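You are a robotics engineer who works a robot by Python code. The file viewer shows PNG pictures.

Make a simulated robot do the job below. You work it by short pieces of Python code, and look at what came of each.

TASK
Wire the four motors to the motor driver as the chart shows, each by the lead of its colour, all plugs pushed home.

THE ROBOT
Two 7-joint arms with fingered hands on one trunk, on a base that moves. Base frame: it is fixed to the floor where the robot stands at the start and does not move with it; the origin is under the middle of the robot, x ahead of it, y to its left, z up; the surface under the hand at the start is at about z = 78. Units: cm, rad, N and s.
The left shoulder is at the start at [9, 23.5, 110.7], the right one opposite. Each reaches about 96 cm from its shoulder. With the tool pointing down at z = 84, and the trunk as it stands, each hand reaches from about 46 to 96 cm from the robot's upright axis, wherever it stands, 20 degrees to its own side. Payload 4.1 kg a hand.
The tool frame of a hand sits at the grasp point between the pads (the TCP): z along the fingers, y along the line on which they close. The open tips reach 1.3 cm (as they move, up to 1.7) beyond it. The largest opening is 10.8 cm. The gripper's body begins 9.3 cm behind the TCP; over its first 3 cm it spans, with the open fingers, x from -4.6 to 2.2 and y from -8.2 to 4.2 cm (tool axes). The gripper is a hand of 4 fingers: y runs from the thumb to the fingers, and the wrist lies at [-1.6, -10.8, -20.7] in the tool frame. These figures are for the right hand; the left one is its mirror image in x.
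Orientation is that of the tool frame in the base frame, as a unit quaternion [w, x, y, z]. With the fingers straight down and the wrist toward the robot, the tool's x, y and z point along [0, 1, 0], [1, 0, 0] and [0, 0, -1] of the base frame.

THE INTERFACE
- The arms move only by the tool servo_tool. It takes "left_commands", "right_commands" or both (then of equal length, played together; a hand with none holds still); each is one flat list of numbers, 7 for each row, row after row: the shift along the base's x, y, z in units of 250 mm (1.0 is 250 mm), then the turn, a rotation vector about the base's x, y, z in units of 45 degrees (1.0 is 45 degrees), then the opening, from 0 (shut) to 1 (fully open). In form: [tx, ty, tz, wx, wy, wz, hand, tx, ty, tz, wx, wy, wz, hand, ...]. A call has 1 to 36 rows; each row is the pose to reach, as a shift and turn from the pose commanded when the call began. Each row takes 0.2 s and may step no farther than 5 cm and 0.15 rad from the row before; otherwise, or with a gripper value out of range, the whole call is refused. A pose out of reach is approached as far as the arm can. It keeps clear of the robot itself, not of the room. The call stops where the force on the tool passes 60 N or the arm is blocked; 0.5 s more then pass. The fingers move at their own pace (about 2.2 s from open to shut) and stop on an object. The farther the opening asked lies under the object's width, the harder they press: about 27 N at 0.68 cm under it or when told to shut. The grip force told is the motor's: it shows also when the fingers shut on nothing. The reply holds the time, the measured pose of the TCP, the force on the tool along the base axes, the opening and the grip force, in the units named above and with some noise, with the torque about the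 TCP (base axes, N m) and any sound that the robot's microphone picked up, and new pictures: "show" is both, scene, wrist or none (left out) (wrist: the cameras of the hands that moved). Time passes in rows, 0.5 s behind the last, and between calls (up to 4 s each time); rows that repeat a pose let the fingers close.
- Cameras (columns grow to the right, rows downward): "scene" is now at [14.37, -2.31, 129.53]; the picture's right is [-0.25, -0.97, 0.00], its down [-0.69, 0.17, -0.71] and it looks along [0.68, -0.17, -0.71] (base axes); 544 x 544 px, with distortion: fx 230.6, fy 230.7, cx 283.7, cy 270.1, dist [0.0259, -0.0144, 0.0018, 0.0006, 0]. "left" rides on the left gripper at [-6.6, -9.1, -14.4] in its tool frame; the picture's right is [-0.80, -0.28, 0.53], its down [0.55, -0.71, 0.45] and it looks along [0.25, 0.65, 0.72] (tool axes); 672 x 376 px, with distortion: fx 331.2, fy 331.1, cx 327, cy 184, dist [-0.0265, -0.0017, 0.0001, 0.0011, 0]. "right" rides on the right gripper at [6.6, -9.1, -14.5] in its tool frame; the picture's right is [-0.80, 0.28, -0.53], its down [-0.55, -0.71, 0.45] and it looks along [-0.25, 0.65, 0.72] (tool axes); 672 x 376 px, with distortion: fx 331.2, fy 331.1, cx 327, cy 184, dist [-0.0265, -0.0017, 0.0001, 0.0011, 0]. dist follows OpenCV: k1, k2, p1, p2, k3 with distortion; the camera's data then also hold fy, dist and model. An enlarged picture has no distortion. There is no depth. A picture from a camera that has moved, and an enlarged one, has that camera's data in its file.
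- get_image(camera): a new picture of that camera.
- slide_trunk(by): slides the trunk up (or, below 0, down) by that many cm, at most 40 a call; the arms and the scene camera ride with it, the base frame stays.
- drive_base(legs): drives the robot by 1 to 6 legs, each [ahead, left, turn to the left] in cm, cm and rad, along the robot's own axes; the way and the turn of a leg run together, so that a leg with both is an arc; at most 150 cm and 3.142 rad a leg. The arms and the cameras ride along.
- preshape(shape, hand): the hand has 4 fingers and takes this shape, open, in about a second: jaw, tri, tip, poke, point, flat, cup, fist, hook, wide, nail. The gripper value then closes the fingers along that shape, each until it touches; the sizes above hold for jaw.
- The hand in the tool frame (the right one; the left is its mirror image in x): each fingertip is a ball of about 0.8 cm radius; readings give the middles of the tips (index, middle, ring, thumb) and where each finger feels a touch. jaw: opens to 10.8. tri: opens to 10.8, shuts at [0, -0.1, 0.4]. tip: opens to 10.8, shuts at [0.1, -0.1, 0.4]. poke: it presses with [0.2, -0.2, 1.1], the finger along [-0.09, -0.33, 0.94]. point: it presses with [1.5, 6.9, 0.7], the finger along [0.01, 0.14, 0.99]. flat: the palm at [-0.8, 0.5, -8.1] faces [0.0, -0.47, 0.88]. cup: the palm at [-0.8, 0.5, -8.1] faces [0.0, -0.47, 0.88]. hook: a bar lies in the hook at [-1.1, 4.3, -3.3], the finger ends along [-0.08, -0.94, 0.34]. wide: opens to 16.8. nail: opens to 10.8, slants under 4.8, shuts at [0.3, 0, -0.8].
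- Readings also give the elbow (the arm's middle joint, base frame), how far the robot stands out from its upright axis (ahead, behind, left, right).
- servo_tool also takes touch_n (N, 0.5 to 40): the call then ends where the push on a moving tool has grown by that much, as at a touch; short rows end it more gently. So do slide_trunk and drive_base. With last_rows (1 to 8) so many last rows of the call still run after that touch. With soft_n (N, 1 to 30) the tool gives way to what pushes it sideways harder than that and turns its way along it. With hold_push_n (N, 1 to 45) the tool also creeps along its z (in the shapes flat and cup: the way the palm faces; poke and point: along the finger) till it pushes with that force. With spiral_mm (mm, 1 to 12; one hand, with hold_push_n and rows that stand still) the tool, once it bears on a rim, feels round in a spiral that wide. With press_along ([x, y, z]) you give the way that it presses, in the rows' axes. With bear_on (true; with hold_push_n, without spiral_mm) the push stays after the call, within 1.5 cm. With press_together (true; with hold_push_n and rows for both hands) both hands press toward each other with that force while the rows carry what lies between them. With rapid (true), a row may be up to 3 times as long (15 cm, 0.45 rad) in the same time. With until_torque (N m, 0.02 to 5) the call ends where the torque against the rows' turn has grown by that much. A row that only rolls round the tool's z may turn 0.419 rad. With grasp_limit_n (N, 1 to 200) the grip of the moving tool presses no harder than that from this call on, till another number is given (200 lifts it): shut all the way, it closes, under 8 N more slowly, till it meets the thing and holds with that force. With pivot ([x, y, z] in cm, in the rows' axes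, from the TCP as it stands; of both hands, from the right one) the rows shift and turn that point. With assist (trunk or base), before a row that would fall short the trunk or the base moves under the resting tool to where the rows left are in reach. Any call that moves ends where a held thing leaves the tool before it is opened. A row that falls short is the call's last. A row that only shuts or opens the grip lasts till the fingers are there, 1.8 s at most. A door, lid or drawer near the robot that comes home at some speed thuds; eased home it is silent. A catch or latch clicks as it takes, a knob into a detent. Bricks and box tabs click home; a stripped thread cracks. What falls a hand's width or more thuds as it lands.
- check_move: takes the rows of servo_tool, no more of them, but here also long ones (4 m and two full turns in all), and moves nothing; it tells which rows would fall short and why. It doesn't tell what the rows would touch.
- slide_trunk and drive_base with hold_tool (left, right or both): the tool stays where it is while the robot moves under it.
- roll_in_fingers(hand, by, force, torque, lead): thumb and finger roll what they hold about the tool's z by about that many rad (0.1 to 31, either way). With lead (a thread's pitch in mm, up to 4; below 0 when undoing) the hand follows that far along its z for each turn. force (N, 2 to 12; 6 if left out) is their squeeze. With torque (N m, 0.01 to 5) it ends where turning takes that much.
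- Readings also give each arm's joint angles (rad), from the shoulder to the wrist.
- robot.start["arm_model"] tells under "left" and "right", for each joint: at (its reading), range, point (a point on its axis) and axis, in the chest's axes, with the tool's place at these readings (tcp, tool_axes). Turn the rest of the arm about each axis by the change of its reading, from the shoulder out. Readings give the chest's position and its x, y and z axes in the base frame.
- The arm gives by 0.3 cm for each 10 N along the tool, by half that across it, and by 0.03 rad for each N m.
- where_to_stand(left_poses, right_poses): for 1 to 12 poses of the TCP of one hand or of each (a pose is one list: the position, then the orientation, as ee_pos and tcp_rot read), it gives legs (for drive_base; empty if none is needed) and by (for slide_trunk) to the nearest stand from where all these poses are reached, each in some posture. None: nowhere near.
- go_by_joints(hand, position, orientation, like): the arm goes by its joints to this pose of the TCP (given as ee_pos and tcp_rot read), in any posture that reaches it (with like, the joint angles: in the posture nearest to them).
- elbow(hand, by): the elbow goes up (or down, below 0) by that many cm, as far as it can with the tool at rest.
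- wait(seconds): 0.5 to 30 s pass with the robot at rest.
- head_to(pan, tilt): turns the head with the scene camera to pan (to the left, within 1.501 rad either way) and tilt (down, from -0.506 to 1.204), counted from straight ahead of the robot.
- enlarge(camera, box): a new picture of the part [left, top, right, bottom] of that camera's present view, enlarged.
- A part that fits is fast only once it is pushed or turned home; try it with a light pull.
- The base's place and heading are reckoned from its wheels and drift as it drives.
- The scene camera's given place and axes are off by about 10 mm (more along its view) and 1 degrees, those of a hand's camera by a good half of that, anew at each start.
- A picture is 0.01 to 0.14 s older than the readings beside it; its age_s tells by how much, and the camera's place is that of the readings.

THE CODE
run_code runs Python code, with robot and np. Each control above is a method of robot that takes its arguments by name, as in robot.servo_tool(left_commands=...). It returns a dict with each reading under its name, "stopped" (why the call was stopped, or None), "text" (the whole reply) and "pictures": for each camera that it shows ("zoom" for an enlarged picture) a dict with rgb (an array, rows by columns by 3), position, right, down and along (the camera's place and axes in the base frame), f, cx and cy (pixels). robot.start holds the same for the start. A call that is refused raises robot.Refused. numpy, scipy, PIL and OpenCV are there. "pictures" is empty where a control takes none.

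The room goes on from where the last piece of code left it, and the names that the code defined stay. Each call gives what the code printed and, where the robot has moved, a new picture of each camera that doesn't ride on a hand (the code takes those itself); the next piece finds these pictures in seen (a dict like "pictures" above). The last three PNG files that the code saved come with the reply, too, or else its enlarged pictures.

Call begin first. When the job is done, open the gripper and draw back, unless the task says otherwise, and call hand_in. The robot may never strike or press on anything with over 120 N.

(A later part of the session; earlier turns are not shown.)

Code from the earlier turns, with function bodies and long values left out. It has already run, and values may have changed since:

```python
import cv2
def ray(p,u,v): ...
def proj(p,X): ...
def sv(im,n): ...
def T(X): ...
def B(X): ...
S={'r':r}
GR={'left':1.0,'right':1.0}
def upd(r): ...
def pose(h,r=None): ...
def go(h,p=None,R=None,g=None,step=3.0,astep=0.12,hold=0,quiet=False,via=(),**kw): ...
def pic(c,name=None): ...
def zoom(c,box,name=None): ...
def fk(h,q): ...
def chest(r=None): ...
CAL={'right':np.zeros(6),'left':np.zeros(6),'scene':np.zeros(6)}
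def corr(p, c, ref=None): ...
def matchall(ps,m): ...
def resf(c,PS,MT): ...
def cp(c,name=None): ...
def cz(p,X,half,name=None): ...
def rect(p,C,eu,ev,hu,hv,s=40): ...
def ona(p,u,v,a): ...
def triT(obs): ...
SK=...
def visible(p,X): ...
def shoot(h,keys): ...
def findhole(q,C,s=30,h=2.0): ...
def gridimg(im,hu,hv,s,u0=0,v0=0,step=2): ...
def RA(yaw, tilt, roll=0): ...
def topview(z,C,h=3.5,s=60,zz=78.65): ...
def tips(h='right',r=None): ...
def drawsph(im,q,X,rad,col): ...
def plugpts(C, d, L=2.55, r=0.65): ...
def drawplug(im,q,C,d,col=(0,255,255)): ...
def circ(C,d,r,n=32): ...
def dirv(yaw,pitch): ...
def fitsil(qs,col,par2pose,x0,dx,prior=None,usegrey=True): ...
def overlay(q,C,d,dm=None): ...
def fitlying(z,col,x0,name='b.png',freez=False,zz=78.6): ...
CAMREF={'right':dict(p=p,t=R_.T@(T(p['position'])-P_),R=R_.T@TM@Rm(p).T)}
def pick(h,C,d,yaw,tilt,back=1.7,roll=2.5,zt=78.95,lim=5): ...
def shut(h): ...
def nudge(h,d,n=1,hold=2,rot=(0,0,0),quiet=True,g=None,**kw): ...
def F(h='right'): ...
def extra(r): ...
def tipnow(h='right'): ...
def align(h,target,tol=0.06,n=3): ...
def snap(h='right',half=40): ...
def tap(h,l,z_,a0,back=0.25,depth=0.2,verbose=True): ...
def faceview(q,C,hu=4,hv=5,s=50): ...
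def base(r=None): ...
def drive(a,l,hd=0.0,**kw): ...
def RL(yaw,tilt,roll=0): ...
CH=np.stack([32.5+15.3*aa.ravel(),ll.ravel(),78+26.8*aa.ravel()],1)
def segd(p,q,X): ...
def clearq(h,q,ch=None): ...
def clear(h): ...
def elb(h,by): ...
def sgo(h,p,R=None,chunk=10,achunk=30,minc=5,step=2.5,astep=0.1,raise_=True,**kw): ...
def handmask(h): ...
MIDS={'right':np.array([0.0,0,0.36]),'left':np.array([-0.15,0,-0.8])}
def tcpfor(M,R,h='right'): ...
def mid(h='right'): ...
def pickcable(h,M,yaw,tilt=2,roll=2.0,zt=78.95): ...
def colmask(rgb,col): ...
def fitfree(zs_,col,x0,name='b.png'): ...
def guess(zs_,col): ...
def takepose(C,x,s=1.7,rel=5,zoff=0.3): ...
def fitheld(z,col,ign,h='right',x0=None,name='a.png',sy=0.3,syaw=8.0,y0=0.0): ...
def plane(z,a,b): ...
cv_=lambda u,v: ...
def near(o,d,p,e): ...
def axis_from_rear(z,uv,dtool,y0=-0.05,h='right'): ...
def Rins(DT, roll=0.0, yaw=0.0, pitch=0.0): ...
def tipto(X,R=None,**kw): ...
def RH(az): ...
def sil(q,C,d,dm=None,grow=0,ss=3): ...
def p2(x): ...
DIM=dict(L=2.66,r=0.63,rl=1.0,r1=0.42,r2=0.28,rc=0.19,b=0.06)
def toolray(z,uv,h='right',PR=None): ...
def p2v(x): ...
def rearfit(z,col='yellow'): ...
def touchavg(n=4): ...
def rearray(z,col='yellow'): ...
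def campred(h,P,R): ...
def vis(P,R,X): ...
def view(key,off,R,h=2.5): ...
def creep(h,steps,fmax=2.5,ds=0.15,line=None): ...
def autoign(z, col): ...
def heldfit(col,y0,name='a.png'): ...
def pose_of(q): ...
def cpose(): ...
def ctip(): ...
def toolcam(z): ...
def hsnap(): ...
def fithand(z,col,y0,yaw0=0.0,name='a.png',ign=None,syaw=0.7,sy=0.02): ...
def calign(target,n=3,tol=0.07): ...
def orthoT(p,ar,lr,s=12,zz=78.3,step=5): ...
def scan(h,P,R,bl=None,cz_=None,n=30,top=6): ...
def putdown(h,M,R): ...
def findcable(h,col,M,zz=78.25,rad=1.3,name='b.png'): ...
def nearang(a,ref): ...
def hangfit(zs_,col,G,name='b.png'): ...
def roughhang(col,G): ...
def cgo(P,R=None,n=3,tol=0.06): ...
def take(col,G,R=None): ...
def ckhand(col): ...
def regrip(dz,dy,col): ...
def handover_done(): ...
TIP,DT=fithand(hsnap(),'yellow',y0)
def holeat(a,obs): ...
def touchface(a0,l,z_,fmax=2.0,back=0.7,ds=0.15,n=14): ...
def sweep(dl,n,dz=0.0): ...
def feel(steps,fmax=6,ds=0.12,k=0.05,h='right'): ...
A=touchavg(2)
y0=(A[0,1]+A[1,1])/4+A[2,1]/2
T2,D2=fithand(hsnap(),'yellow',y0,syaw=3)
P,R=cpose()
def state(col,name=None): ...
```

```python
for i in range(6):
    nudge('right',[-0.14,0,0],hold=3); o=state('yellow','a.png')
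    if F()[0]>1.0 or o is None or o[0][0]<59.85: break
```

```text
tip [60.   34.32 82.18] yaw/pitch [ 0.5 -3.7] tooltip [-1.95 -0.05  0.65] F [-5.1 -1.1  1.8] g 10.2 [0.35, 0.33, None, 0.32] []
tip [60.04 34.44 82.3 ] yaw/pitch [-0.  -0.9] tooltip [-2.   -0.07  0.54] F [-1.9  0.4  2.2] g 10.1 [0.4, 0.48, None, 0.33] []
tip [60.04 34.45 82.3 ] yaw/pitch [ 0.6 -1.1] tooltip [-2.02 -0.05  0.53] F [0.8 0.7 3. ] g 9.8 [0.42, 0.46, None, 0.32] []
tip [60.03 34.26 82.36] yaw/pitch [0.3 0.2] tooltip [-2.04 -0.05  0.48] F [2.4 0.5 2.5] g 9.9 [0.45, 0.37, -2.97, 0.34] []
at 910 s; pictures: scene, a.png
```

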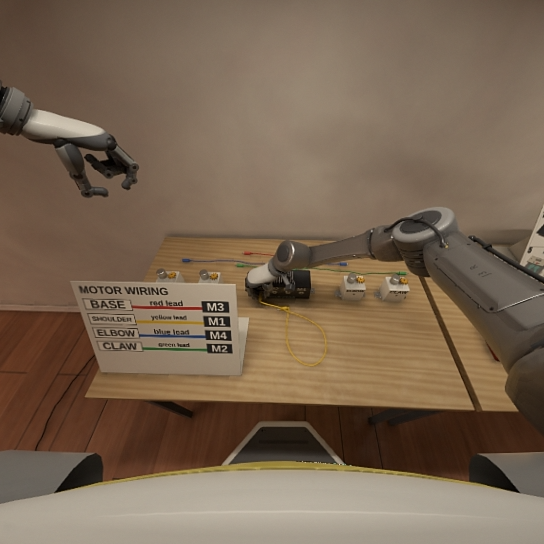

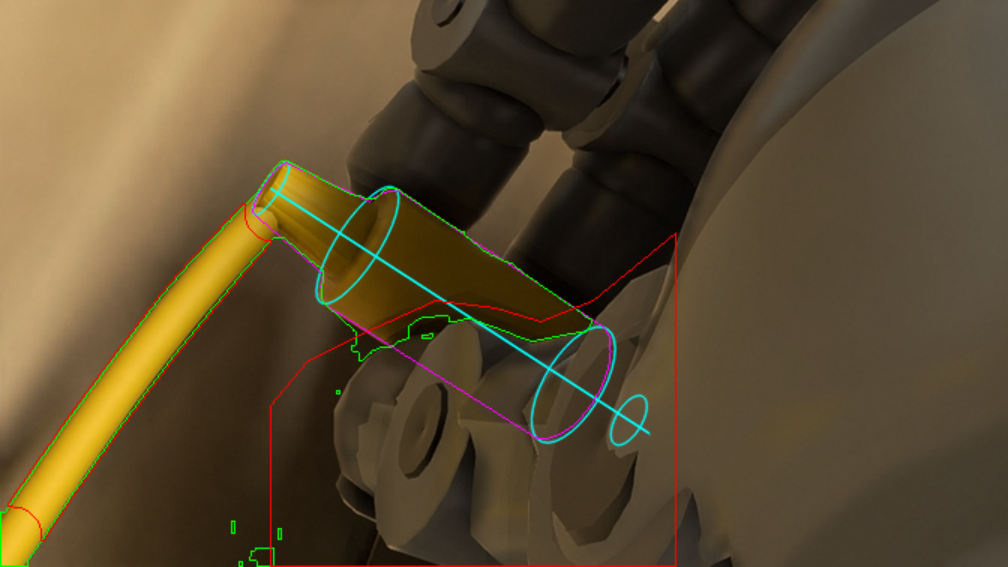

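```python
nudge('right',[0.14,0,0.15],hold=3); state('yellow')
r=go('right',g=0.22,hold=3,quiet=True) if False else nudge('right',[0,0,0],g=0.22,hold=4)
z=hsnap(); print(F())
nudge('right',[-0.5,0,3],n=3,hold=1)
r=sgo('right',SK['M1']+[0,-9,8]-RA(80,25,0)@TIP,RA(80,25,0))
p=cp('right','a.png'); zz_=cz(p,[58,34.4,82.3],40); sv(np.hstack([z['rgb'],zz_['rgb']]),'b.png')
ps=cp('scene'); zs=cz(ps,[58,34.4,82.3],20,'c.png')
```

```text
tip [60.05 34.39 82.3 ] yaw/pitch [-0.2 -2.2] tooltip [-2.05 -0.07  0.63] F [ 2.4 -0.4  0.2] g 9.9 [0.41, 0.39, None, 0.29] []
[ 0.502 -0.132  0.18 ]
right [57.42 26.12 90.12] [ 80.   -0.5 -24.9] elb [ 48.   1. 140.] q [ 1.72  0.4  -2.55  1.72 -0.61 -0.54  2.16] {'upper': 42.9, 'fore': 14.6, 'cam': 17.5, 'hand': 10.6} []
at 916 s; pictures: scene, a.png, b.png, c.png
```

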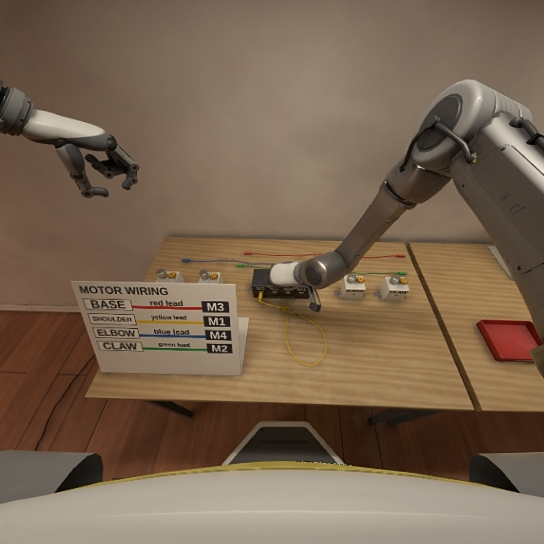

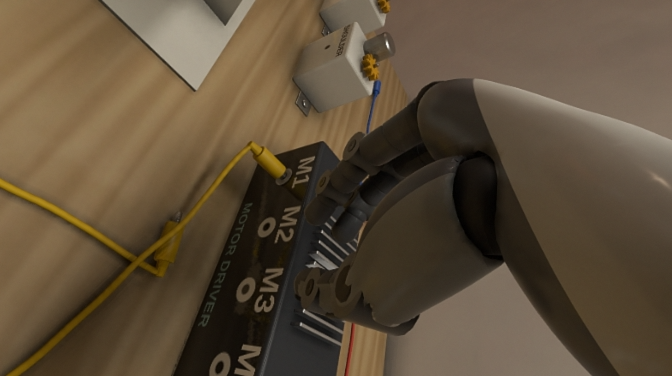

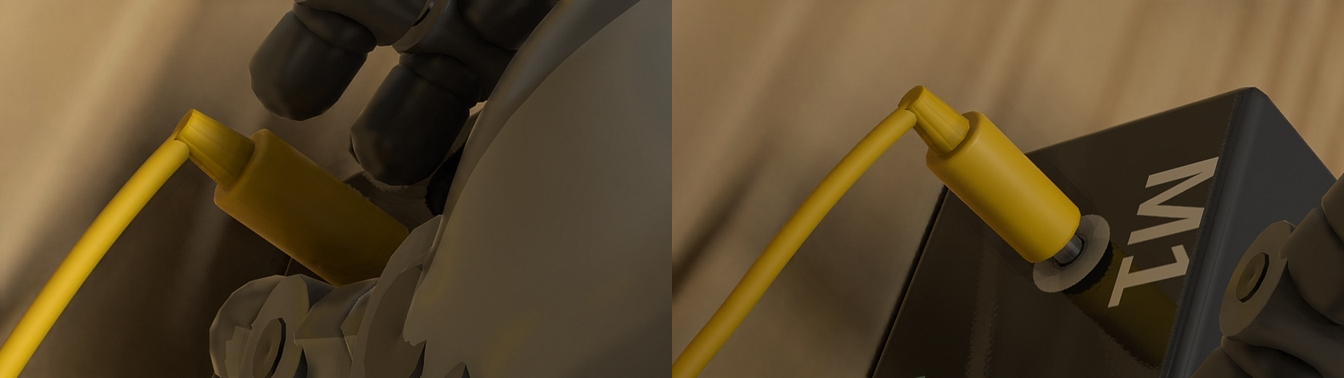

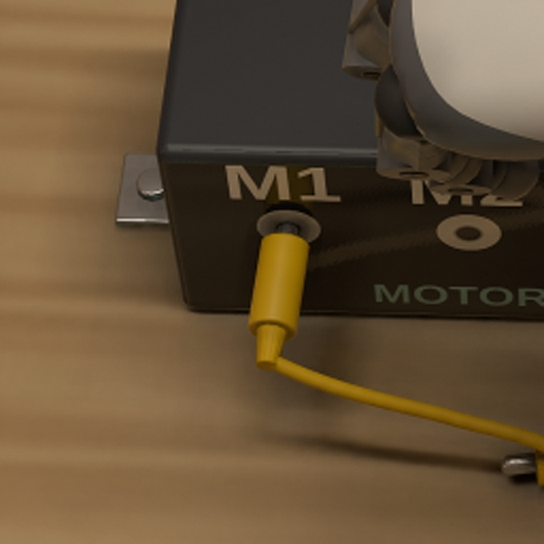

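```python
def fitin(z,col,x0,name='b.png',prior=None):
    def p2(x): return np.array(x[:3]),dirv(x[3],x[4]),DIM
    x,e=fitsil([z],col,p2,list(x0)+[0,0],[.03,.03,.03,1,1],usegrey=False,prior=prior or (lambda x:[x[3]/3,x[4]/3,(x[2]-x0[2])/0.05]))
    if name: sv(overlay(z,*p2(x)),name)
    print('plug front',x,round(e,1)); return x
x=fitin(zz_,'yellow',[59.14,34.39,82.28],name=None)
r=sgo('right',[53,28,92],RA(90,8,0))
r=upd(robot.preshape(shape='tip',hand='right')); GR['right']=1.0
r=go('right',g=0.16,hold=3,quiet=True,grasp_limit_n=12); print(r['right_fingertips'],r['right_gripper_width'])
Rp=RA(90,8,0); MT_=np.array([0.05,-0.05,0.33])
Sh=np.array([59.14-2.66,34.39,82.28])
r=go('right',Sh+[-0.9,0,3]-Rp@MT_,Rp,step=1.5,quiet=True)
r=go('right',Sh+[-0.9,0,0]-Rp@MT_,Rp,step=0.5,touch_n=3,hold=1,quiet=True); cgo(Sh+[-0.9,0,0]-Rp@MT_)
print(F()); z=hsnap(); sv(z['rgb'],'a.png')
```

```text
plug front [59.292 34.369 82.31  -3.712  3.59 ] 7.9
right [52.94 28.01 91.87] [90.4  0.6 -8.1] elb [ 47.  -7. 136.] q [ 1.54  0.6  -2.17  1.64 -0.75  0.04  2.05] {'upper': 46.2, 'fore': 14.9, 'cam': 18.0, 'hand': 7.5} []
[[0.11, 1.54, 0.37], [-1.0, -0.38, -4.99], [-2.73, -0.84, -5.91], [0.07, -1.75, 0.27]] 1.62
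at [55.389 34.244 82.718] want [55.584 34.44  82.614]
[-0.146 -0.519  0.53 ]
at 927 s; pictures: scene, a.png
```

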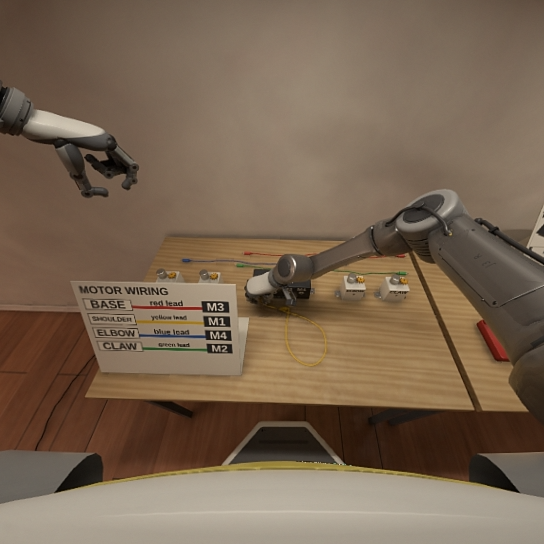

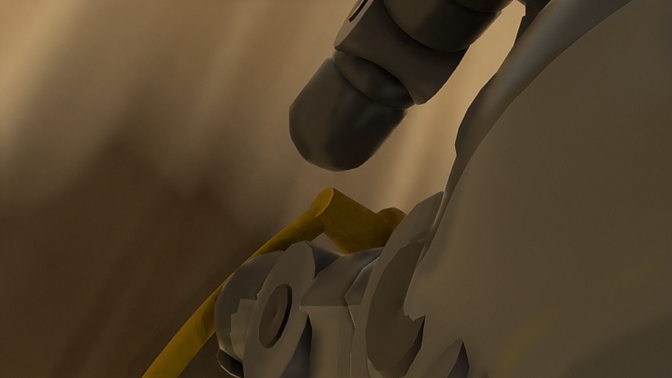

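```python
def tpt(z,uv,y):
    o,d=[T(v) for v in ray(z,*uv)]; return o+d*(y-o[1])/d[1]
P,R=cpose(); print('predicted',R.T@(Sh+[-1,0,0]-P),R.T@(np.array([59.29-3.66,34.6,82.1])-P))
for y in (0,0.15,0.3,0.45): print(tpt(z,(322,203),y), P+R@tpt(z,(322,203),y))
print(triT([(zz_,912-672,97),(corr(zoom('right',[238,194,417,294]),CAL['right'],cp('right')['raw']),322,203)]))
```

```text
predicted [-0.029  0.144  0.447] [-0.151  0.354  0.647]
[0.155 0.    0.209] [55.264 34.246 82.489]
[0.047 0.15  0.448] [55.405 34.396 82.269]
[-0.061  0.3    0.686] [55.547 34.547 82.048]
[-0.169  0.45   0.925] [55.688 34.698 81.828]
(array([55.266, 34.191, 82.596]), array([0.06, 0.06]))
at 928 s; pictures: 998_zoom.png
```

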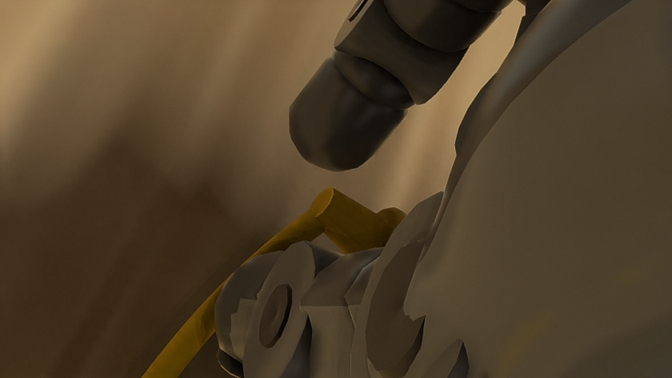

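```python
nudge('right',[0,0.15,-0.1],hold=1)
r=nudge('right',[0,0,0],g=0.055,hold=3); print(r['right_gripper_width'],r['right_fingertips'],r.get('right_touch'))
def shove(n,fmax,ds=0.15,k=0.03):
    f=F()
    for i in range(n):
        lat=np.where(np.abs(f[1:])>1.5,np.clip(k*f[1:],-0.1,0.1),0)
        r=nudge('right',[ds,lat[0],lat[1]],hold=2); f=F(); print(cpose()[0].round(2),f.round(1),r['right_gripper_width'],r['right_grip_force'],r.get('right_touch'),extra(r))
        if -f[0]>fmax or r['stopped']: break
shove(16,16)
z=hsnap(); sv(z['rgb'],'a.png')
```

```text
0.83 [[0.26, 0.85, 0.28], [-0.88, -0.41, -5.88], [-2.68, -0.59, -6.71], [0.13, -0.91, 0.29]] [[-0.18, 0.37, 0.35], None, None, [-0.18, -0.15, 0.25]]
[55.42 34.39 82.59] [-2.6  0.3 -0.2] 0.58 4.1 [[-0.07, 0.27, 0.25], None, None, [-0.14, -0.32, 0.28]] []
[55.76 34.44 82.6 ] [-2.4  0.1 -0. ] 0.17 0.7 [[0.11, 0.32, 0.42], None, None, [-0.18, -0.4, 0.33]] []
[55.79 34.48 82.6 ] [-2.5 -0.   0.5] 0.17 0.7 [[0.11, 0.31, 0.38], None, None, [-0.06, -0.34, 0.47]] []
[56.09 34.52 82.65] [-2.6 -0.7  0.3] 0.16 0.7 [[0.17, 0.33, 0.4], None, None, [-0.34, -0.47, 0.43]] []
[56.13 34.5  82.44] [-4.7 -0.8 -0.1] 0.16 0.1 [[0.08, 0.3, 0.53], None, None, [-0.43, -0.67, 0.4]] []
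[56.1  34.51 82.58] [-6.2 -0.6 -0.2] 0.16 0.8 [[0.09, 0.43, 0.38], None, None, [-0.4, -0.65, 0.37]] []
[56.13 34.49 82.59] [-7.5 -0.8 -0.5] 0.16 0.4 [[0.02, 0.47, 0.36], None, None, [-0.43, -0.59, 0.44]] []
[56.2  34.55 82.43] [-11.1  -0.4   0.3] 0.16 0.4 [[-0.01, 0.47, 0.52], None, None, [-0.42, -0.57, 0.43]] []
[56.44 34.55 82.48] [-11.3  -1.3  -0.1] 0.16 0.4 [[-0.21, 0.58, 0.48], None, None, [-0.08, -0.62, 0.38]] []
[56.5  34.57 82.49] [-10.6   0.4  -0.3] 0.16 0.4 [[-0.19, 0.71, 0.42], None, None, [-0.1, -0.61, 0.37]] []
[57.21 34.45 82.5 ] [-7.4  0.5 -0.3] 0.16 0.5 [[0.19, 0.55, 0.16], None, [-3.07, 2.62, -2.8], [0.01, -0.57, 0.37]] []
[57.21 34.62 82.55] [-2.6 -0.7  0.2] 0.16 0.6 [[0.13, 0.66, 0.16], None, None, [-0.11, -0.57, 0.14]] []
[57.48 34.56 82.58] [-2.6 -0.7 -0. ] 0.16 0.5 [[0.04, 0.6, 0.23], None, None, [-0.12, -0.6, 0.21]] []
[57.59 34.49 82.58] [-2.6 -0.8  0.4] 0.16 0.1 [[0.13, 0.52, 0.21], None, None, [-0.1, -0.57, 0.06]] []
[57.79 34.49 82.46] [-3.  -0.8 -0.1] 0.16 0.5 [[0.13, 0.56, 0.18], None, None, [-0.1, -0.57, 0.06]] []
[57.83 34.42 82.55] [-2.3 -0.3  0.2] 0.16 0.6 [[0.08, 0.55, 0.12], None, None, [-0.09, -0.63, 0.11]] []
at 942 s; pictures: scene, a.png
```

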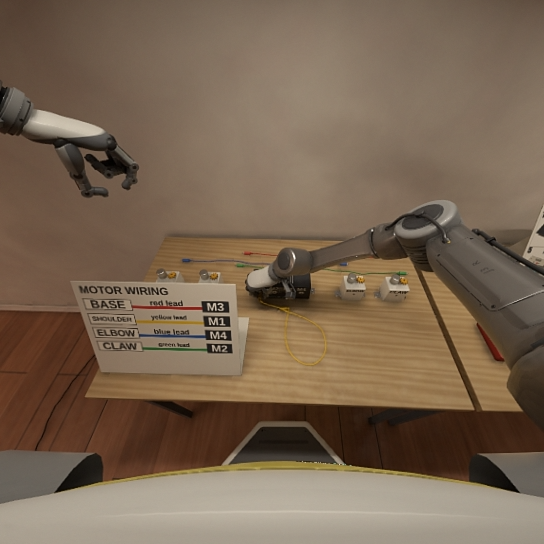

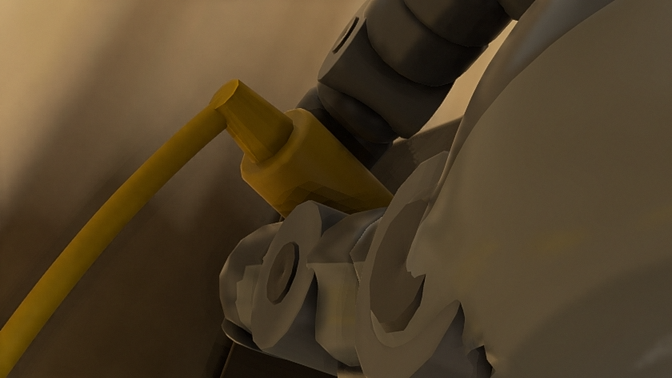

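```python
nudge('right',[-0.3,0,0],g=0.22,hold=4)
nudge('right',[-0.8,0,3],n=3,hold=1)
def inspect(key,col,off=(0,-9,8),name='b.png'):
    R=RA(80,25,0); r=sgo('right',SK[key]+np.array(off)-R@np.array([-2.2,0,0.5]),R,hold=1)
    p=cp('right'); z=cz(p,SK[key]+[-1.3,0,0],35,name); return z
zz_=inspect('M1','yellow'); x=fitin(zz_,'yellow',[59.3,34.39,82.28],name=None)
ps=cp('scene'); zs=cz(ps,[58,34.4,82.3],20,'c.png')
```

```text
right [57.18 26.25 89.94] [ 79.9  -0.4 -24.8] elb [ 48.   0. 139.] q [ 1.69  0.43 -2.51  1.73 -0.57 -0.53  2.07] {'upper': 43.0, 'fore': 14.3, 'cam': 17.3, 'hand': 10.5} []
plug front [59.512 34.29  82.359 -3.356 -0.866] 10.6
at 946 s; pictures: scene, b.png, c.png
```

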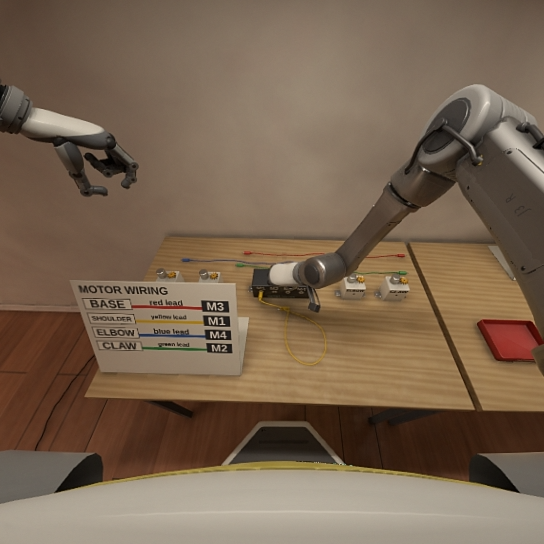

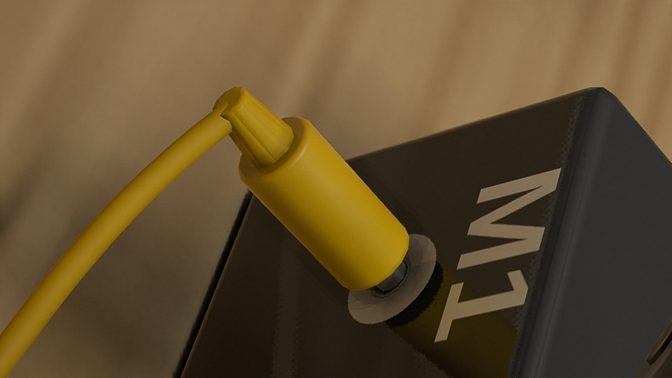

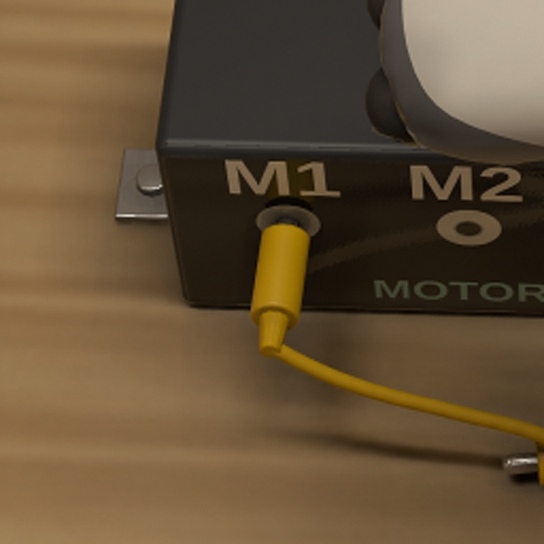

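```python
r=sgo('right',[52.5,33,88],Rp)
r=go('right',g=0.0,hold=5,quiet=True,grasp_limit_n=25); print(r['right_fingertips'],r['right_grip_force'])
ft=np.array(r['right_fingertips']); MC=(ft[0]+ft[3])/2; print(MC)
End=np.array([59.4-3.66,34.45,82.27])
r=go('right',End+[-1.6,0,0]-Rp@MC,Rp,step=0.8,touch_n=3,hold=1,quiet=True,via=[(End+[-1.8,0,3]-Rp@MC,Rp)]); cgo(End+[-1.3,0,0]-Rp@MC)
z0=hsnap(); shove(8,5); z=hsnap(); sv(np.hstack([z0['rgb'],z['rgb']]),'a.png')
```

```text
right [52.69 32.83 87.99] [90.5  0.7 -8.2] elb [ 48.  -2. 132.] q [ 1.51  0.45 -2.2   1.55 -0.61 -0.02  1.96] {'upper': 40.6, 'fore': 9.1, 'cam': 12.9, 'hand': 5.2} []
[[0.26, 0.29, 0.41], [-0.9, -0.24, -6.25], [-2.7, -0.57, -6.84], [0.15, -0.62, 0.35]] 25.4
[ 0.205 -0.165  0.38 ]
at [54.64  34.831 82.755] want [54.59  34.615 82.675]
[54.79 34.81 82.66] [-0.1  0.2  0.3] 0.02 24.5 None []
[54.9  34.85 82.72] [-0.8 -0.2  0. ] 0.02 24.7 None []
[55.05 34.74 82.68] [-2.2  0.1 -0.2] 0.02 25.3 None []
[55.03 34.81 82.81] [-4.4 -0.  -0.4] 0.02 25.0 None []
[55.06 34.8  82.8 ] [-5.3 -0.   0.2] 0.02 24.8 None []
at 962 s; pictures: scene, a.png
```

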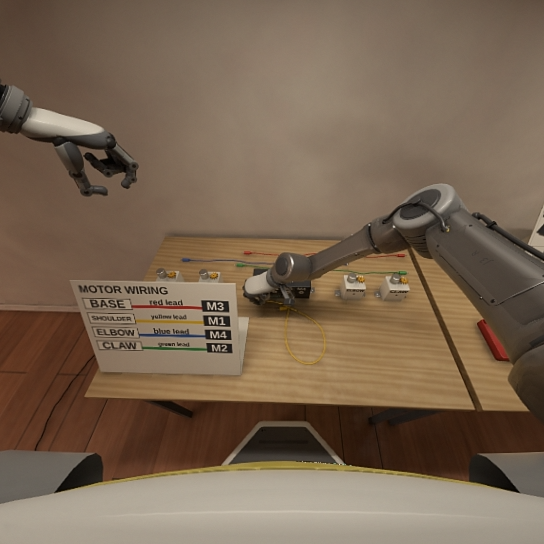

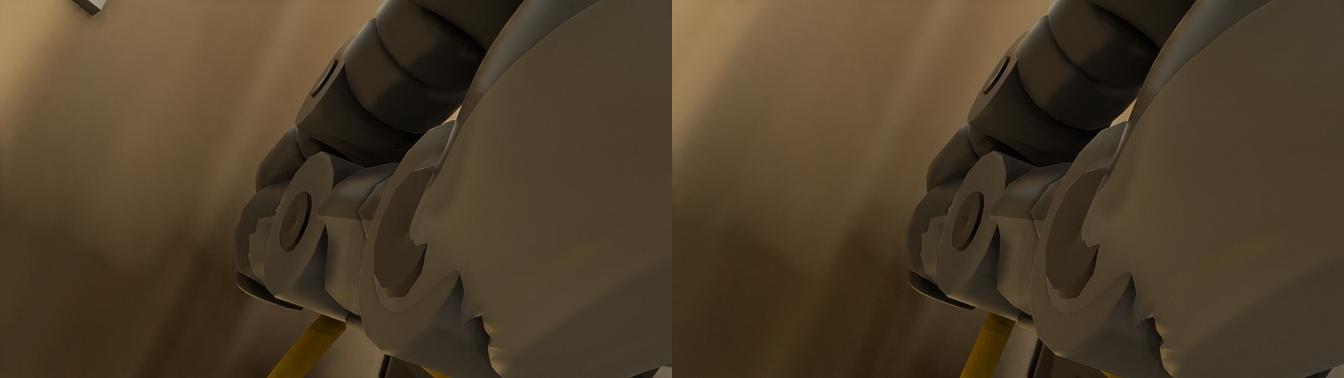

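```python
shove(16,26)
```

```text
[55.15 34.83 82.79] [-7.2  0.1  0.2] 0.02 25.6 None []
[55.12 34.81 82.72] [-10.1  -0.1   0.1] 0.02 24.7 None []
[55.28 34.83 82.66] [-10.9   0.2  -0.1] 0.02 24.8 None []
[55.26 34.96 82.65] [-13.3   0.1  -0.4] 0.02 25.1 None []
[55.4  34.88 82.78] [-17.3  -0.1  -0.2] 0.02 24.8 None []
[55.57 34.8  82.66] [-15.7  -1.5   0.1] 0.02 25.2 None []
[55.58 34.84 82.63] [-16.2  -1.9   0.1] 0.02 25.2 None []
[55.57 34.97 82.48] [-19.8  -0.3   0.1] 0.02 25.4 None []
[55.72 34.87 82.56] [-21.4  -0.3   0.3] 0.02 24.7 None []
[55.99 34.86 82.39] [-20.8  -1.3  -0. ] 0.02 24.6 None []
[55.94 34.86 82.44] [-23.4  -0.3   0.1] 0.02 24.6 None []
[55.97 34.88 82.41] [-26.   -0.1   0. ] 0.02 25.6 None []
[56.1  34.89 82.48] [-27.6  -0.8   0. ] 0.02 25.3 [[-0.04, 0.43, -1.12], None, None, None] []
at 977 s; pictures: scene
```

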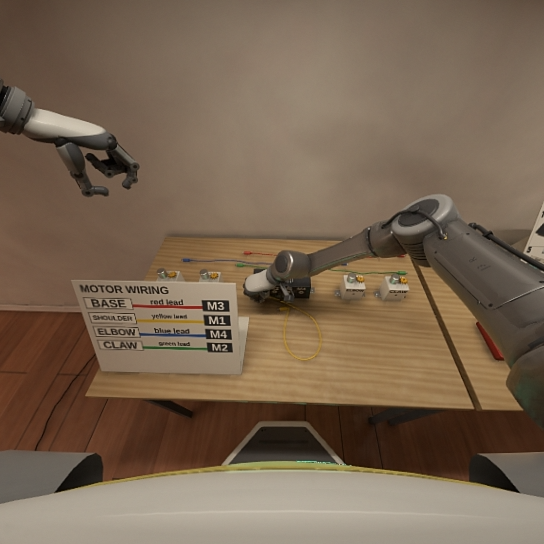

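```python
nudge('right',[-3.2,0,0],n=6,hold=1); print(cpose()[0],F())
nudge('right',[0,-1,4],n=3,hold=0)
zz_=inspect('M1','yellow'); x=fitin(zz_,'yellow',[59.5,34.39,82.28],name=None)
ps=cp('scene'); zs=cz(ps,[58,34.4,82.3],20,'c.png')
```

```text
[54.245 34.812 82.756] [-0.196  0.901  0.4  ]
right [57.47 26.09 89.81] [ 80.    0.  -24.9] elb [ 48.  -1. 138.] q [ 1.66  0.46 -2.47  1.74 -0.52 -0.52  1.97] {'upper': 43.6, 'fore': 14.4, 'cam': 17.4, 'hand': 10.5} []
plug front [59.14  34.248 82.402 -2.206 -3.721] 11.7
at 982 s; pictures: scene, b.png, c.png
```

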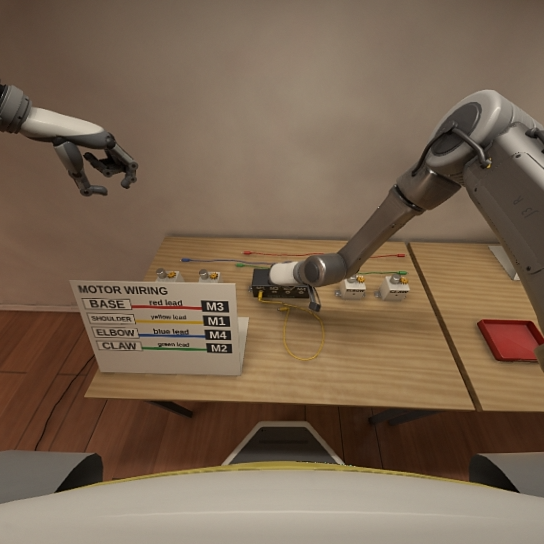

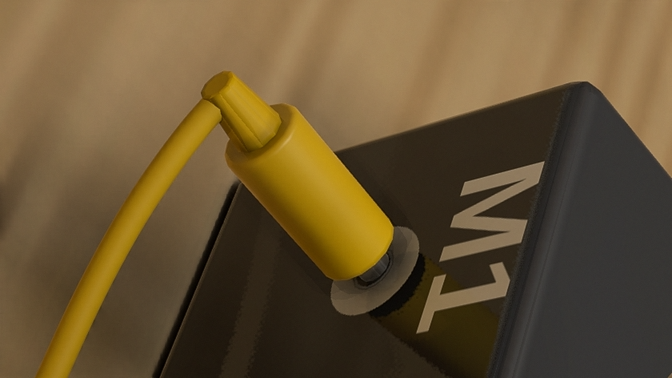

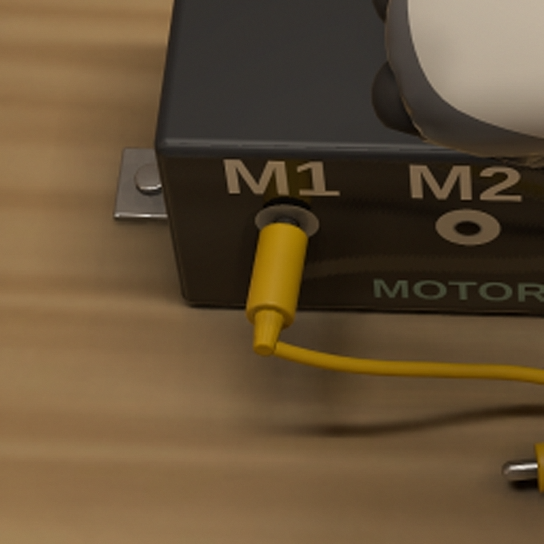

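```python
Rv=RA(85,0,-20)
P,R=cpose()
def camto(cpos,R): return np.array(cpos,float)-R@CAMREF['right']['t']
for R_ in (RA(85,0,0),RA(90,-10,-10),RA(90,0,-15)):
    P_=camto([59.2,27,108],R_); print(P_,proj(campred('right',P_,R_),B([59.4,34.4,82.3])))
Rv=RA(90,0,-15); r=sgo('right',camto([59.2,26,107],Rv),Rv,hold=1,via=())
p=cp('right','a.png'); zt=cz(p,[58.5,34.4,82.3],31,'b.png'); print(T(p['position']))
sv(gridimg(rect(zt,[58.5,34.4,82.3],[0,-1,0],[-1,0,0],2,2.5,140),2,2.5,140,-34.4,-58.5,0.5),'c.png')
```

```text
[66.58  35.352 93.94 ] [[151.859 264.643]]
[63.049 33.386 91.68 ] [[250.521 242.616]]
[65.824 32.019 92.099] [[216.693 187.548]]
right [65.61 30.87 91.34] [90.4 14.8 -0.2] elb [ 48.   6. 133.] q [ 1.59  0.27 -2.29  0.96 -0.29  0.62  1.85] {'upper': 35.7, 'fore': 17.1, 'cam': 14.8, 'hand': 15.5} []
[ 59.067  25.772 107.128]
at 984 s; pictures: scene, a.png, b.png, c.png
```

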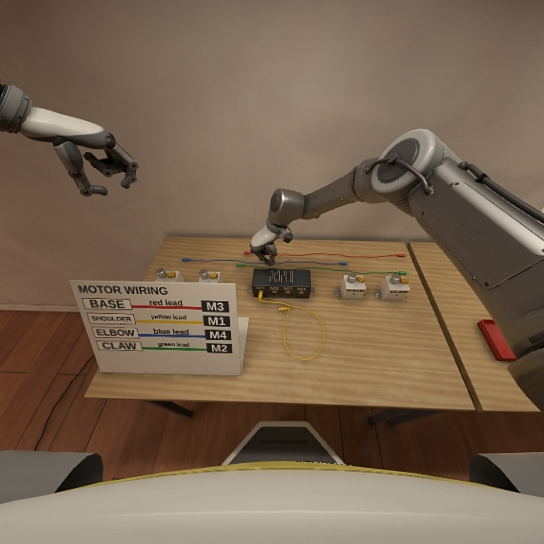

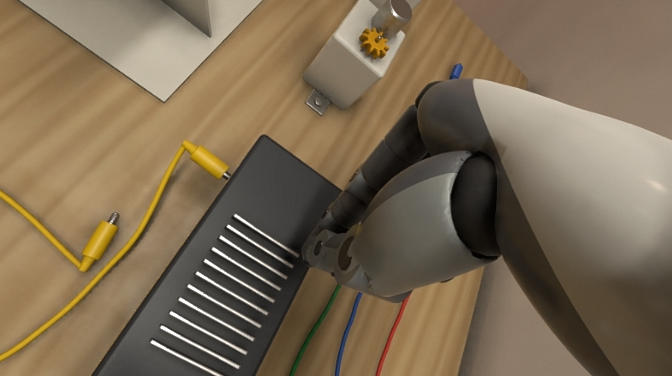

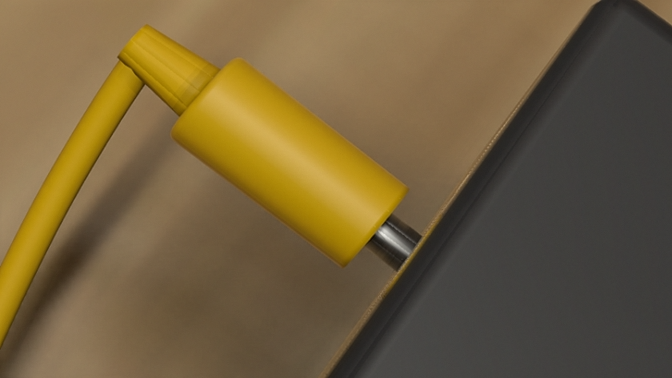

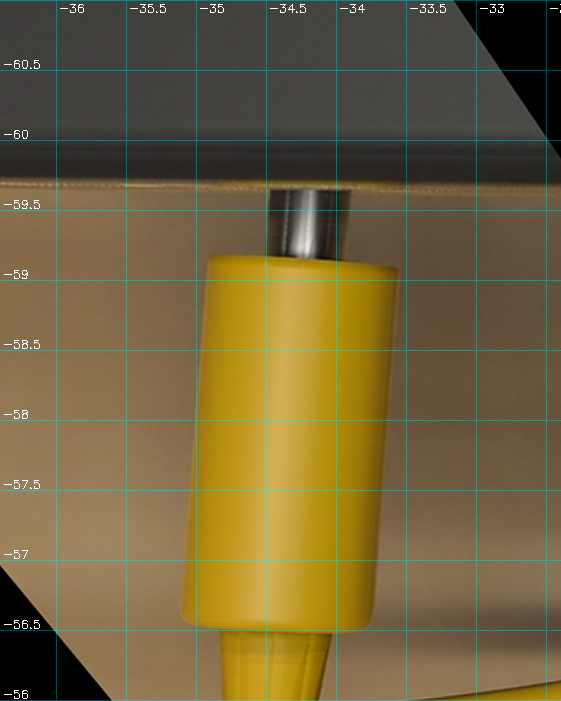

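```python
r=sgo('right',[53,33,88],Rp)
End=np.array([55.5,34.47,82.35])
r=go('right',End+[-1.6,0,0]-Rp@MC,Rp,step=0.8,touch_n=3,hold=1,quiet=True,via=[(End+[-1.8,0,3]-Rp@MC,Rp)]); cgo(End+[-1.2,0,0]-Rp@MC)
shove(10,7,k=0)
def rock(moves):
    for m in moves:
        r=nudge('right',m,hold=2); print(np.array(m),cpose()[0].round(2),F().round(1),extra(r))
        if r['stopped'] or np.linalg.norm(F())>30: break
rock([[0,-0.15,0]]*4)
```

```text
right [52.84 32.86 88.15] [90.3 -0.2 -7.8] elb [ 47.  -2. 132.] q [ 1.49  0.46 -2.18  1.56 -0.48 -0.02  1.82] {'upper': 41.0, 'fore': 9.4, 'cam': 13.0, 'hand': 5.3} []
at [54.541 34.525 82.832] want [54.45  34.635 82.755]
[54.76 34.54 82.75] [-0.3 -0.1  0.2] 0.02 24.7 None []
[54.83 34.56 82.82] [-0.  -0.2  0.1] 0.02 24.8 None []
[54.95 34.62 82.79] [-0.2 -0.2 -0.1] 0.02 25.1 None []
[54.99 34.86 82.79] [-3.3  0.  -0.1] 0.02 24.2 None []
[55.14 34.74 82.98] [-5.4 -0.2 -0.2] 0.02 24.7 None []
[55.07 34.76 82.84] [-8.1 -0.2 -0.1] 0.02 25.1 None []
[ 0.   -0.15  0.  ] [55.18 34.67 82.82] [-8.4  0.2 -0. ] []
[ 0.   -0.15  0.  ] [55.11 34.51 82.77] [-8.4 -0.2 -0. ] []
[ 0.   -0.15  0.  ] [55.07 34.43 82.86] [-6.4  0.4  0.2] []
[ 0.   -0.15  0.  ] [55.09 34.28 82.88] [-5.9  0.6 -0.4] []
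at 1003 s; pictures: scene
```

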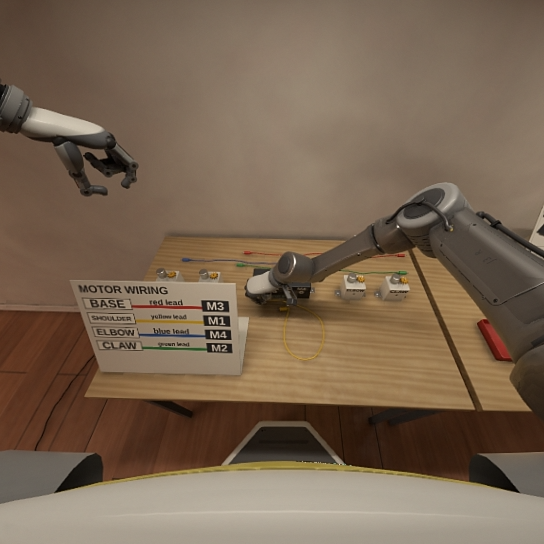

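```python
rock([[0.3,0,0]]+[[0,-0.15,0]]*2+[[0,0.15,0]]*3+[[0,0,-0.15]]*4+[[0,0,0.15]]*6+[[0,0,-0.15]]*3)
```

```text
[0.3 0.  0. ] [55.22 34.19 82.74] [-11.   -0.2  -0.1] []
[ 0.   -0.15  0.  ] [55.31 34.03 82.68] [-10.4   0.3   0.1] []
[ 0.   -0.15  0.  ] [55.38 33.89 82.75] [-9.3  1.2  0.2] []
[0.   0.15 0.  ] [55.24 34.06 82.88] [-9.8 -0.1  0. ] []
[0.   0.15 0.  ] [55.49 34.19 82.65] [-10.2  -0.1  -0.1] []
[0.   0.15 0.  ] [55.46 34.23 82.8 ] [-8.7 -0.3 -0.2] []
[ 0.    0.   -0.15] [55.51 34.12 82.76] [-8.  -0.2  0.1] []
[ 0.    0.   -0.15] [55.43 34.24 82.39] [-6.9 -0.1 -0. ] []
[ 0.    0.   -0.15] [55.54 34.21 82.41] [-6.8 -0.2 -0.1] []
[ 0.    0.   -0.15] [55.53 34.3  82.19] [-6.6 -0.3  0.5] []
[0.   0.   0.15] [55.52 34.34 82.25] [-7.1  0.3  0.1] ['heard: snap']
[0.   0.   0.15] [55.42 34.28 82.47] [-6.5 -0.2 -0.3] []
[0.   0.   0.15] [55.59 34.2  82.59] [-6.6  0.3 -0.3] []
[0.   0.   0.15] [55.57 34.27 82.74] [-6.2  0.2 -0.1] []
[0.   0.   0.15] [55.59 34.23 82.85] [-5.9  0.1 -0.7] []
[0.   0.   0.15] [55.59 34.28 83.08] [-4.5  0.  -0.8] []
[ 0.    0.   -0.15] [55.48 34.37 83.04] [-4.3  0.2 -0.2] []
[ 0.    0.   -0.15] [55.57 34.22 82.9 ] [-4.6  0.3 -0.2] []
[ 0.    0.   -0.15] [55.53 34.25 82.66] [-5.5  0.1 -0.3] []
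at 1024 s; pictures: scene
```

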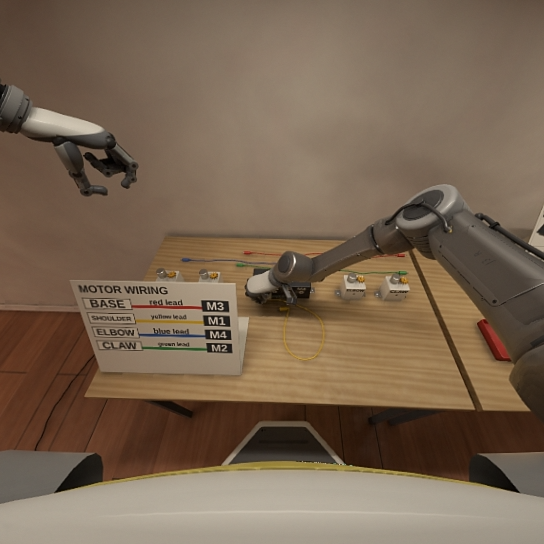

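```python
rock([[0.2,0,-0.1],[0.2,0,0],[0,-0.15,0],[0,0.3,0],[0,-0.15,-0.15],[0,0,0.15]])
nudge('right',[-2.5,0,0],n=5,hold=1)
nudge('right',[0,-1,5],n=3,hold=0)
def gapview(key,name='c.png',af=None):
    X=SK[key]; Rv=RA(90,0,-15); r=sgo('right',camto([X[0]-0.4,X[1]-8.4,107],Rv),Rv,hold=1,chunk=15)
    p=cp('right'); zt=cz(p,X+[-1.2,0,0],31)
    im=gridimg(rect(zt,[X[0]-1.2,X[1],82.3],[0,-1,0],[-1,0,0],2,2.8,110),2,2.8,110,-X[1],-(X[0]-1.2),0.5)
    if name: sv(im,name)
    return im
im=gapview('M1')
```

```text
[ 0.2  0.  -0.1] [55.66 34.26 82.58] [-8.  -0.2 -0.5] []
[0.2 0.  0. ] [55.67 34.32 82.57] [-9.9 -0.3 -0.2] []
[ 0.   -0.15  0.  ] [55.75 34.22 82.6 ] [-9.9  0.9 -0.7] []
[0.  0.3 0. ] [55.61 34.36 82.58] [-10.4  -0.4  -0.6] []
[ 0.   -0.15 -0.15] [55.75 34.34 82.31] [-10.7   0.8   1.4] []
[0.   0.   0.15] [55.8  34.52 82.68] [-10.8   1.   -0.2] []
right [65.74 31.21 91.12] [90.2 15.   0.3] elb [ 47.   6. 133.] q [ 1.58  0.27 -2.26  0.94 -0.32  0.64  1.88] {'upper': 35.0, 'fore': 17.0, 'cam': 14.6, 'hand': 15.7} []
at 1036 s; pictures: scene, c.png
```

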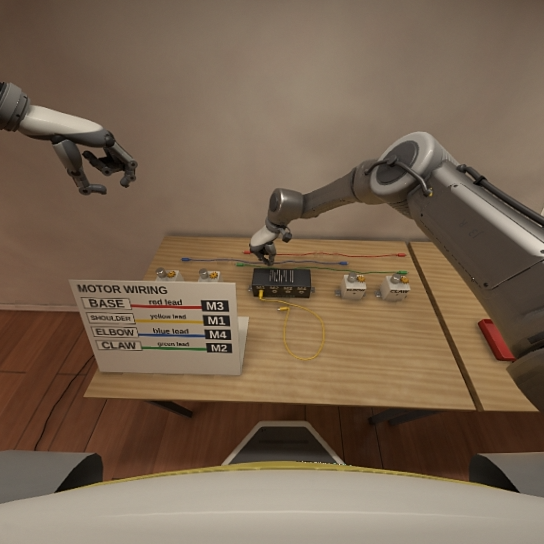

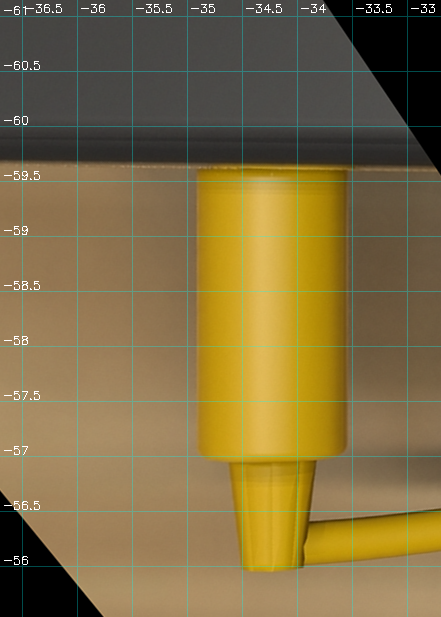

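```python
r=sgo('right',[56,18,118],RA(90,0,0),chunk=20,step=4)
r=upd(robot.head_to(pan=-0.1,tilt=0.55)); ps=cp('scene')
q=S['r']['right_joint angles']; c,C=chest(); p_,R_,pts,ax=fk('right',q); pts=pts@C.T+c; ax=ax@C.T
z=cz(ps,pts[5]+[0,-6,0],90); im=z['rgb'].copy()
for s_ in range(-8,9,2):
    u,v=proj(z,B(pts[5]+s_*ax[5]))[0]; cv2.circle(im,(int(u),int(v)),3,(255,0,0) if s_>0 else (0,255,255),-1)
for t in np.linspace(0,1,8):
    u,v=proj(z,B(pts[5]*(1-t)+t*pts[3]))[0]; cv2.circle(im,(int(u),int(v)),2,(0,255,0),-1)
sv(im,'a.png'); print(q,ax[5],pts[5])
pl_=cp('left','b.png')
```

```text
right [ 56.42  18.   118.2 ] [89.8  0.4  0.3] elb [ 38. -17. 152.] q [ 1.94  1.03 -2.12  1.76 -0.4   0.64  1.9 ] {'upper': 55.8, 'fore': 39.5, 'cam': 39.5, 'hand': 26.3} []
[1.943, 1.031, -2.119, 1.765, -0.401, 0.635, 1.899] [-0.319  0.762  0.564] [ 57.734   7.432 139.252]
at 1043 s; pictures: scene, a.png, b.png
```

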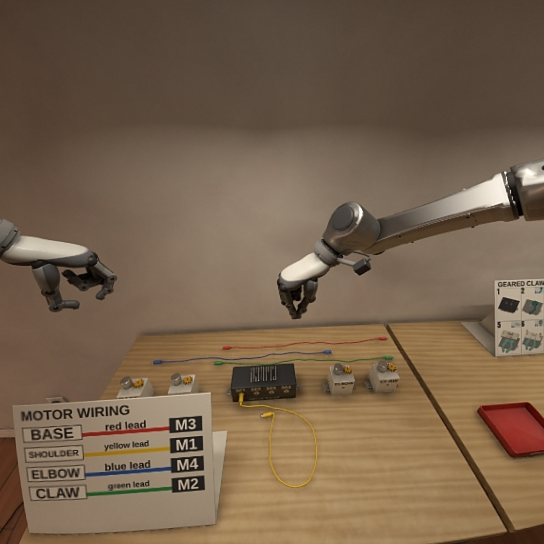

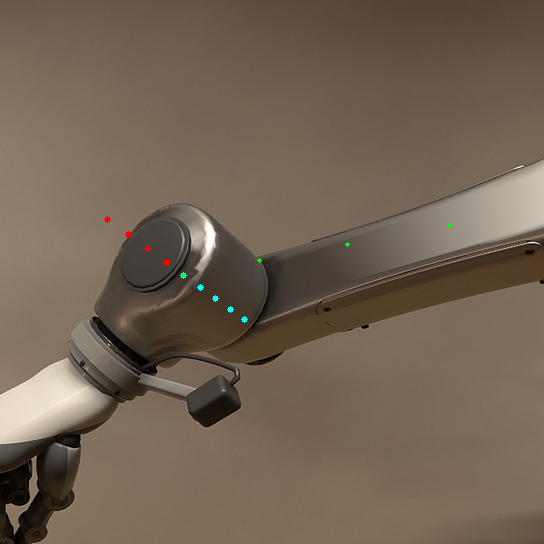

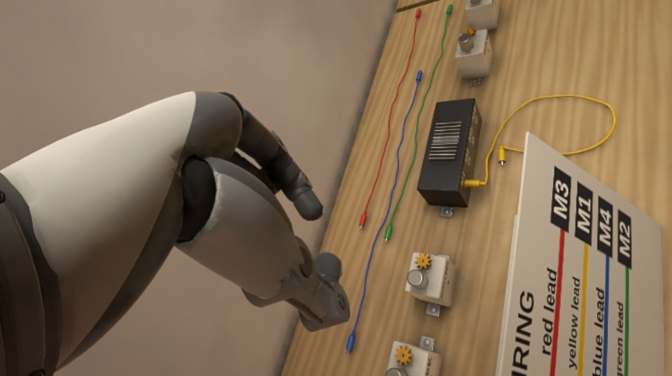

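```python
import inspect
for k in ['FR','DIM','IGNH','TH']:
    print(k, globals().get(k))
print(CH.shape if hasattr(CH,'shape') else len(CH), np.array(CH).min(0), np.array(CH).max(0))
print(CAMREF['right']['t'],CAMREF['right']['R'])
print(base(), pose('right')[0], pose('left')[0])
p=cp('left','a.png'); q=pic('scene','b.png'); s_=cp('right','c.png')
```

```text
FR [-1.42 -0.1   0.33]
DIM {'L': 2.66, 'r': 0.63, 'rl': 1.0, 'r1': 0.42, 'r2': 0.28, 'rc': 0.19, 'b': 0.06}
IGNH [[(205, 240), (250, 218), (290, 200), (330, 205), (360, 214), (395, 200), (450, 155), (450, 377), (180, 377), (180, 270)]]
TH -0.4333
(620, 3) [32.5 38.  78. ] [ 47.8  83.  104.8]
[  6.624  -8.964 -14.06 ] [[-0.788 -0.555 -0.265]
 [ 0.282 -0.709  0.646]
 [-0.547  0.434  0.716]]
[ 0.242 25.079  0.015] [ 56.435  18.031 118.19 ] [ 54.406  59.524 125.9  ]
at 1043 s; pictures: a.png, b.png, c.png
```

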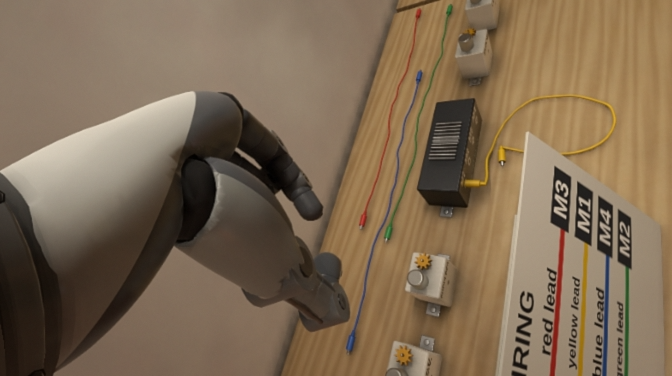

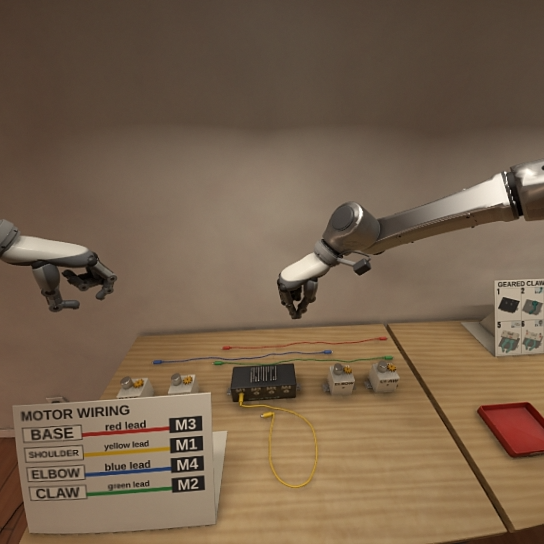

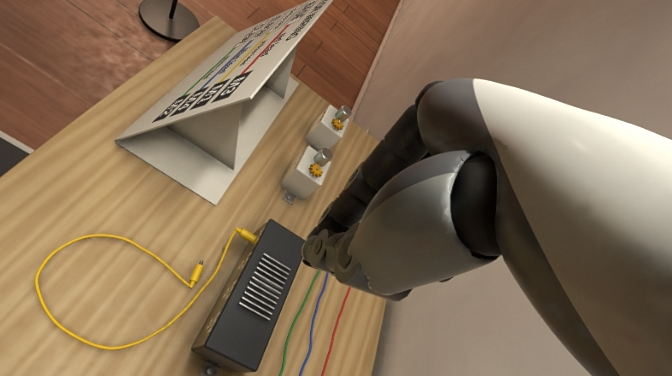

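```python
r=sgo('right',[49,22,100],RA(90,0,0))
r=upd(robot.preshape(shape='nail',hand='right')); GR['right']=1.0; MIDS['right']=np.array([.15,0,-.8])
r=go('right',[48,27,91],RA(90,0,0),g=0.18,hold=3)
p=cp('right','a.png')
sv(orthoT(p,[38,62],[16,40],s=25,step=2),'b.png')
```

```text
right [ 49.15  22.25 100.11] [90.3  0.3 -0.2] elb [ 44. -14. 143.] q [ 1.68  0.84 -2.2   1.9  -0.52  0.17  1.88] {'upper': 52.4, 'fore': 23.8, 'cam': 26.5, 'hand': 11.9} []
stopped: None t 1050.1
  right P [47.81 27.02 91.04] ypr [89.8 -0.1  0. ] F [0.1 0.6 0. ] Tq [-0.   -0.02  0.04] w 2.29 g 4.5 elb [ 47.  -9. 135.]
  >> left_mean force: [-0.08, -0.13, -0.01]
  >> right_mean force: [0.27, 0.26, -0.19]
  >> right joints allow a turn about the tool's z of: [2.618, -6.283]
at 1050 s; pictures: scene, a.png, b.png
```

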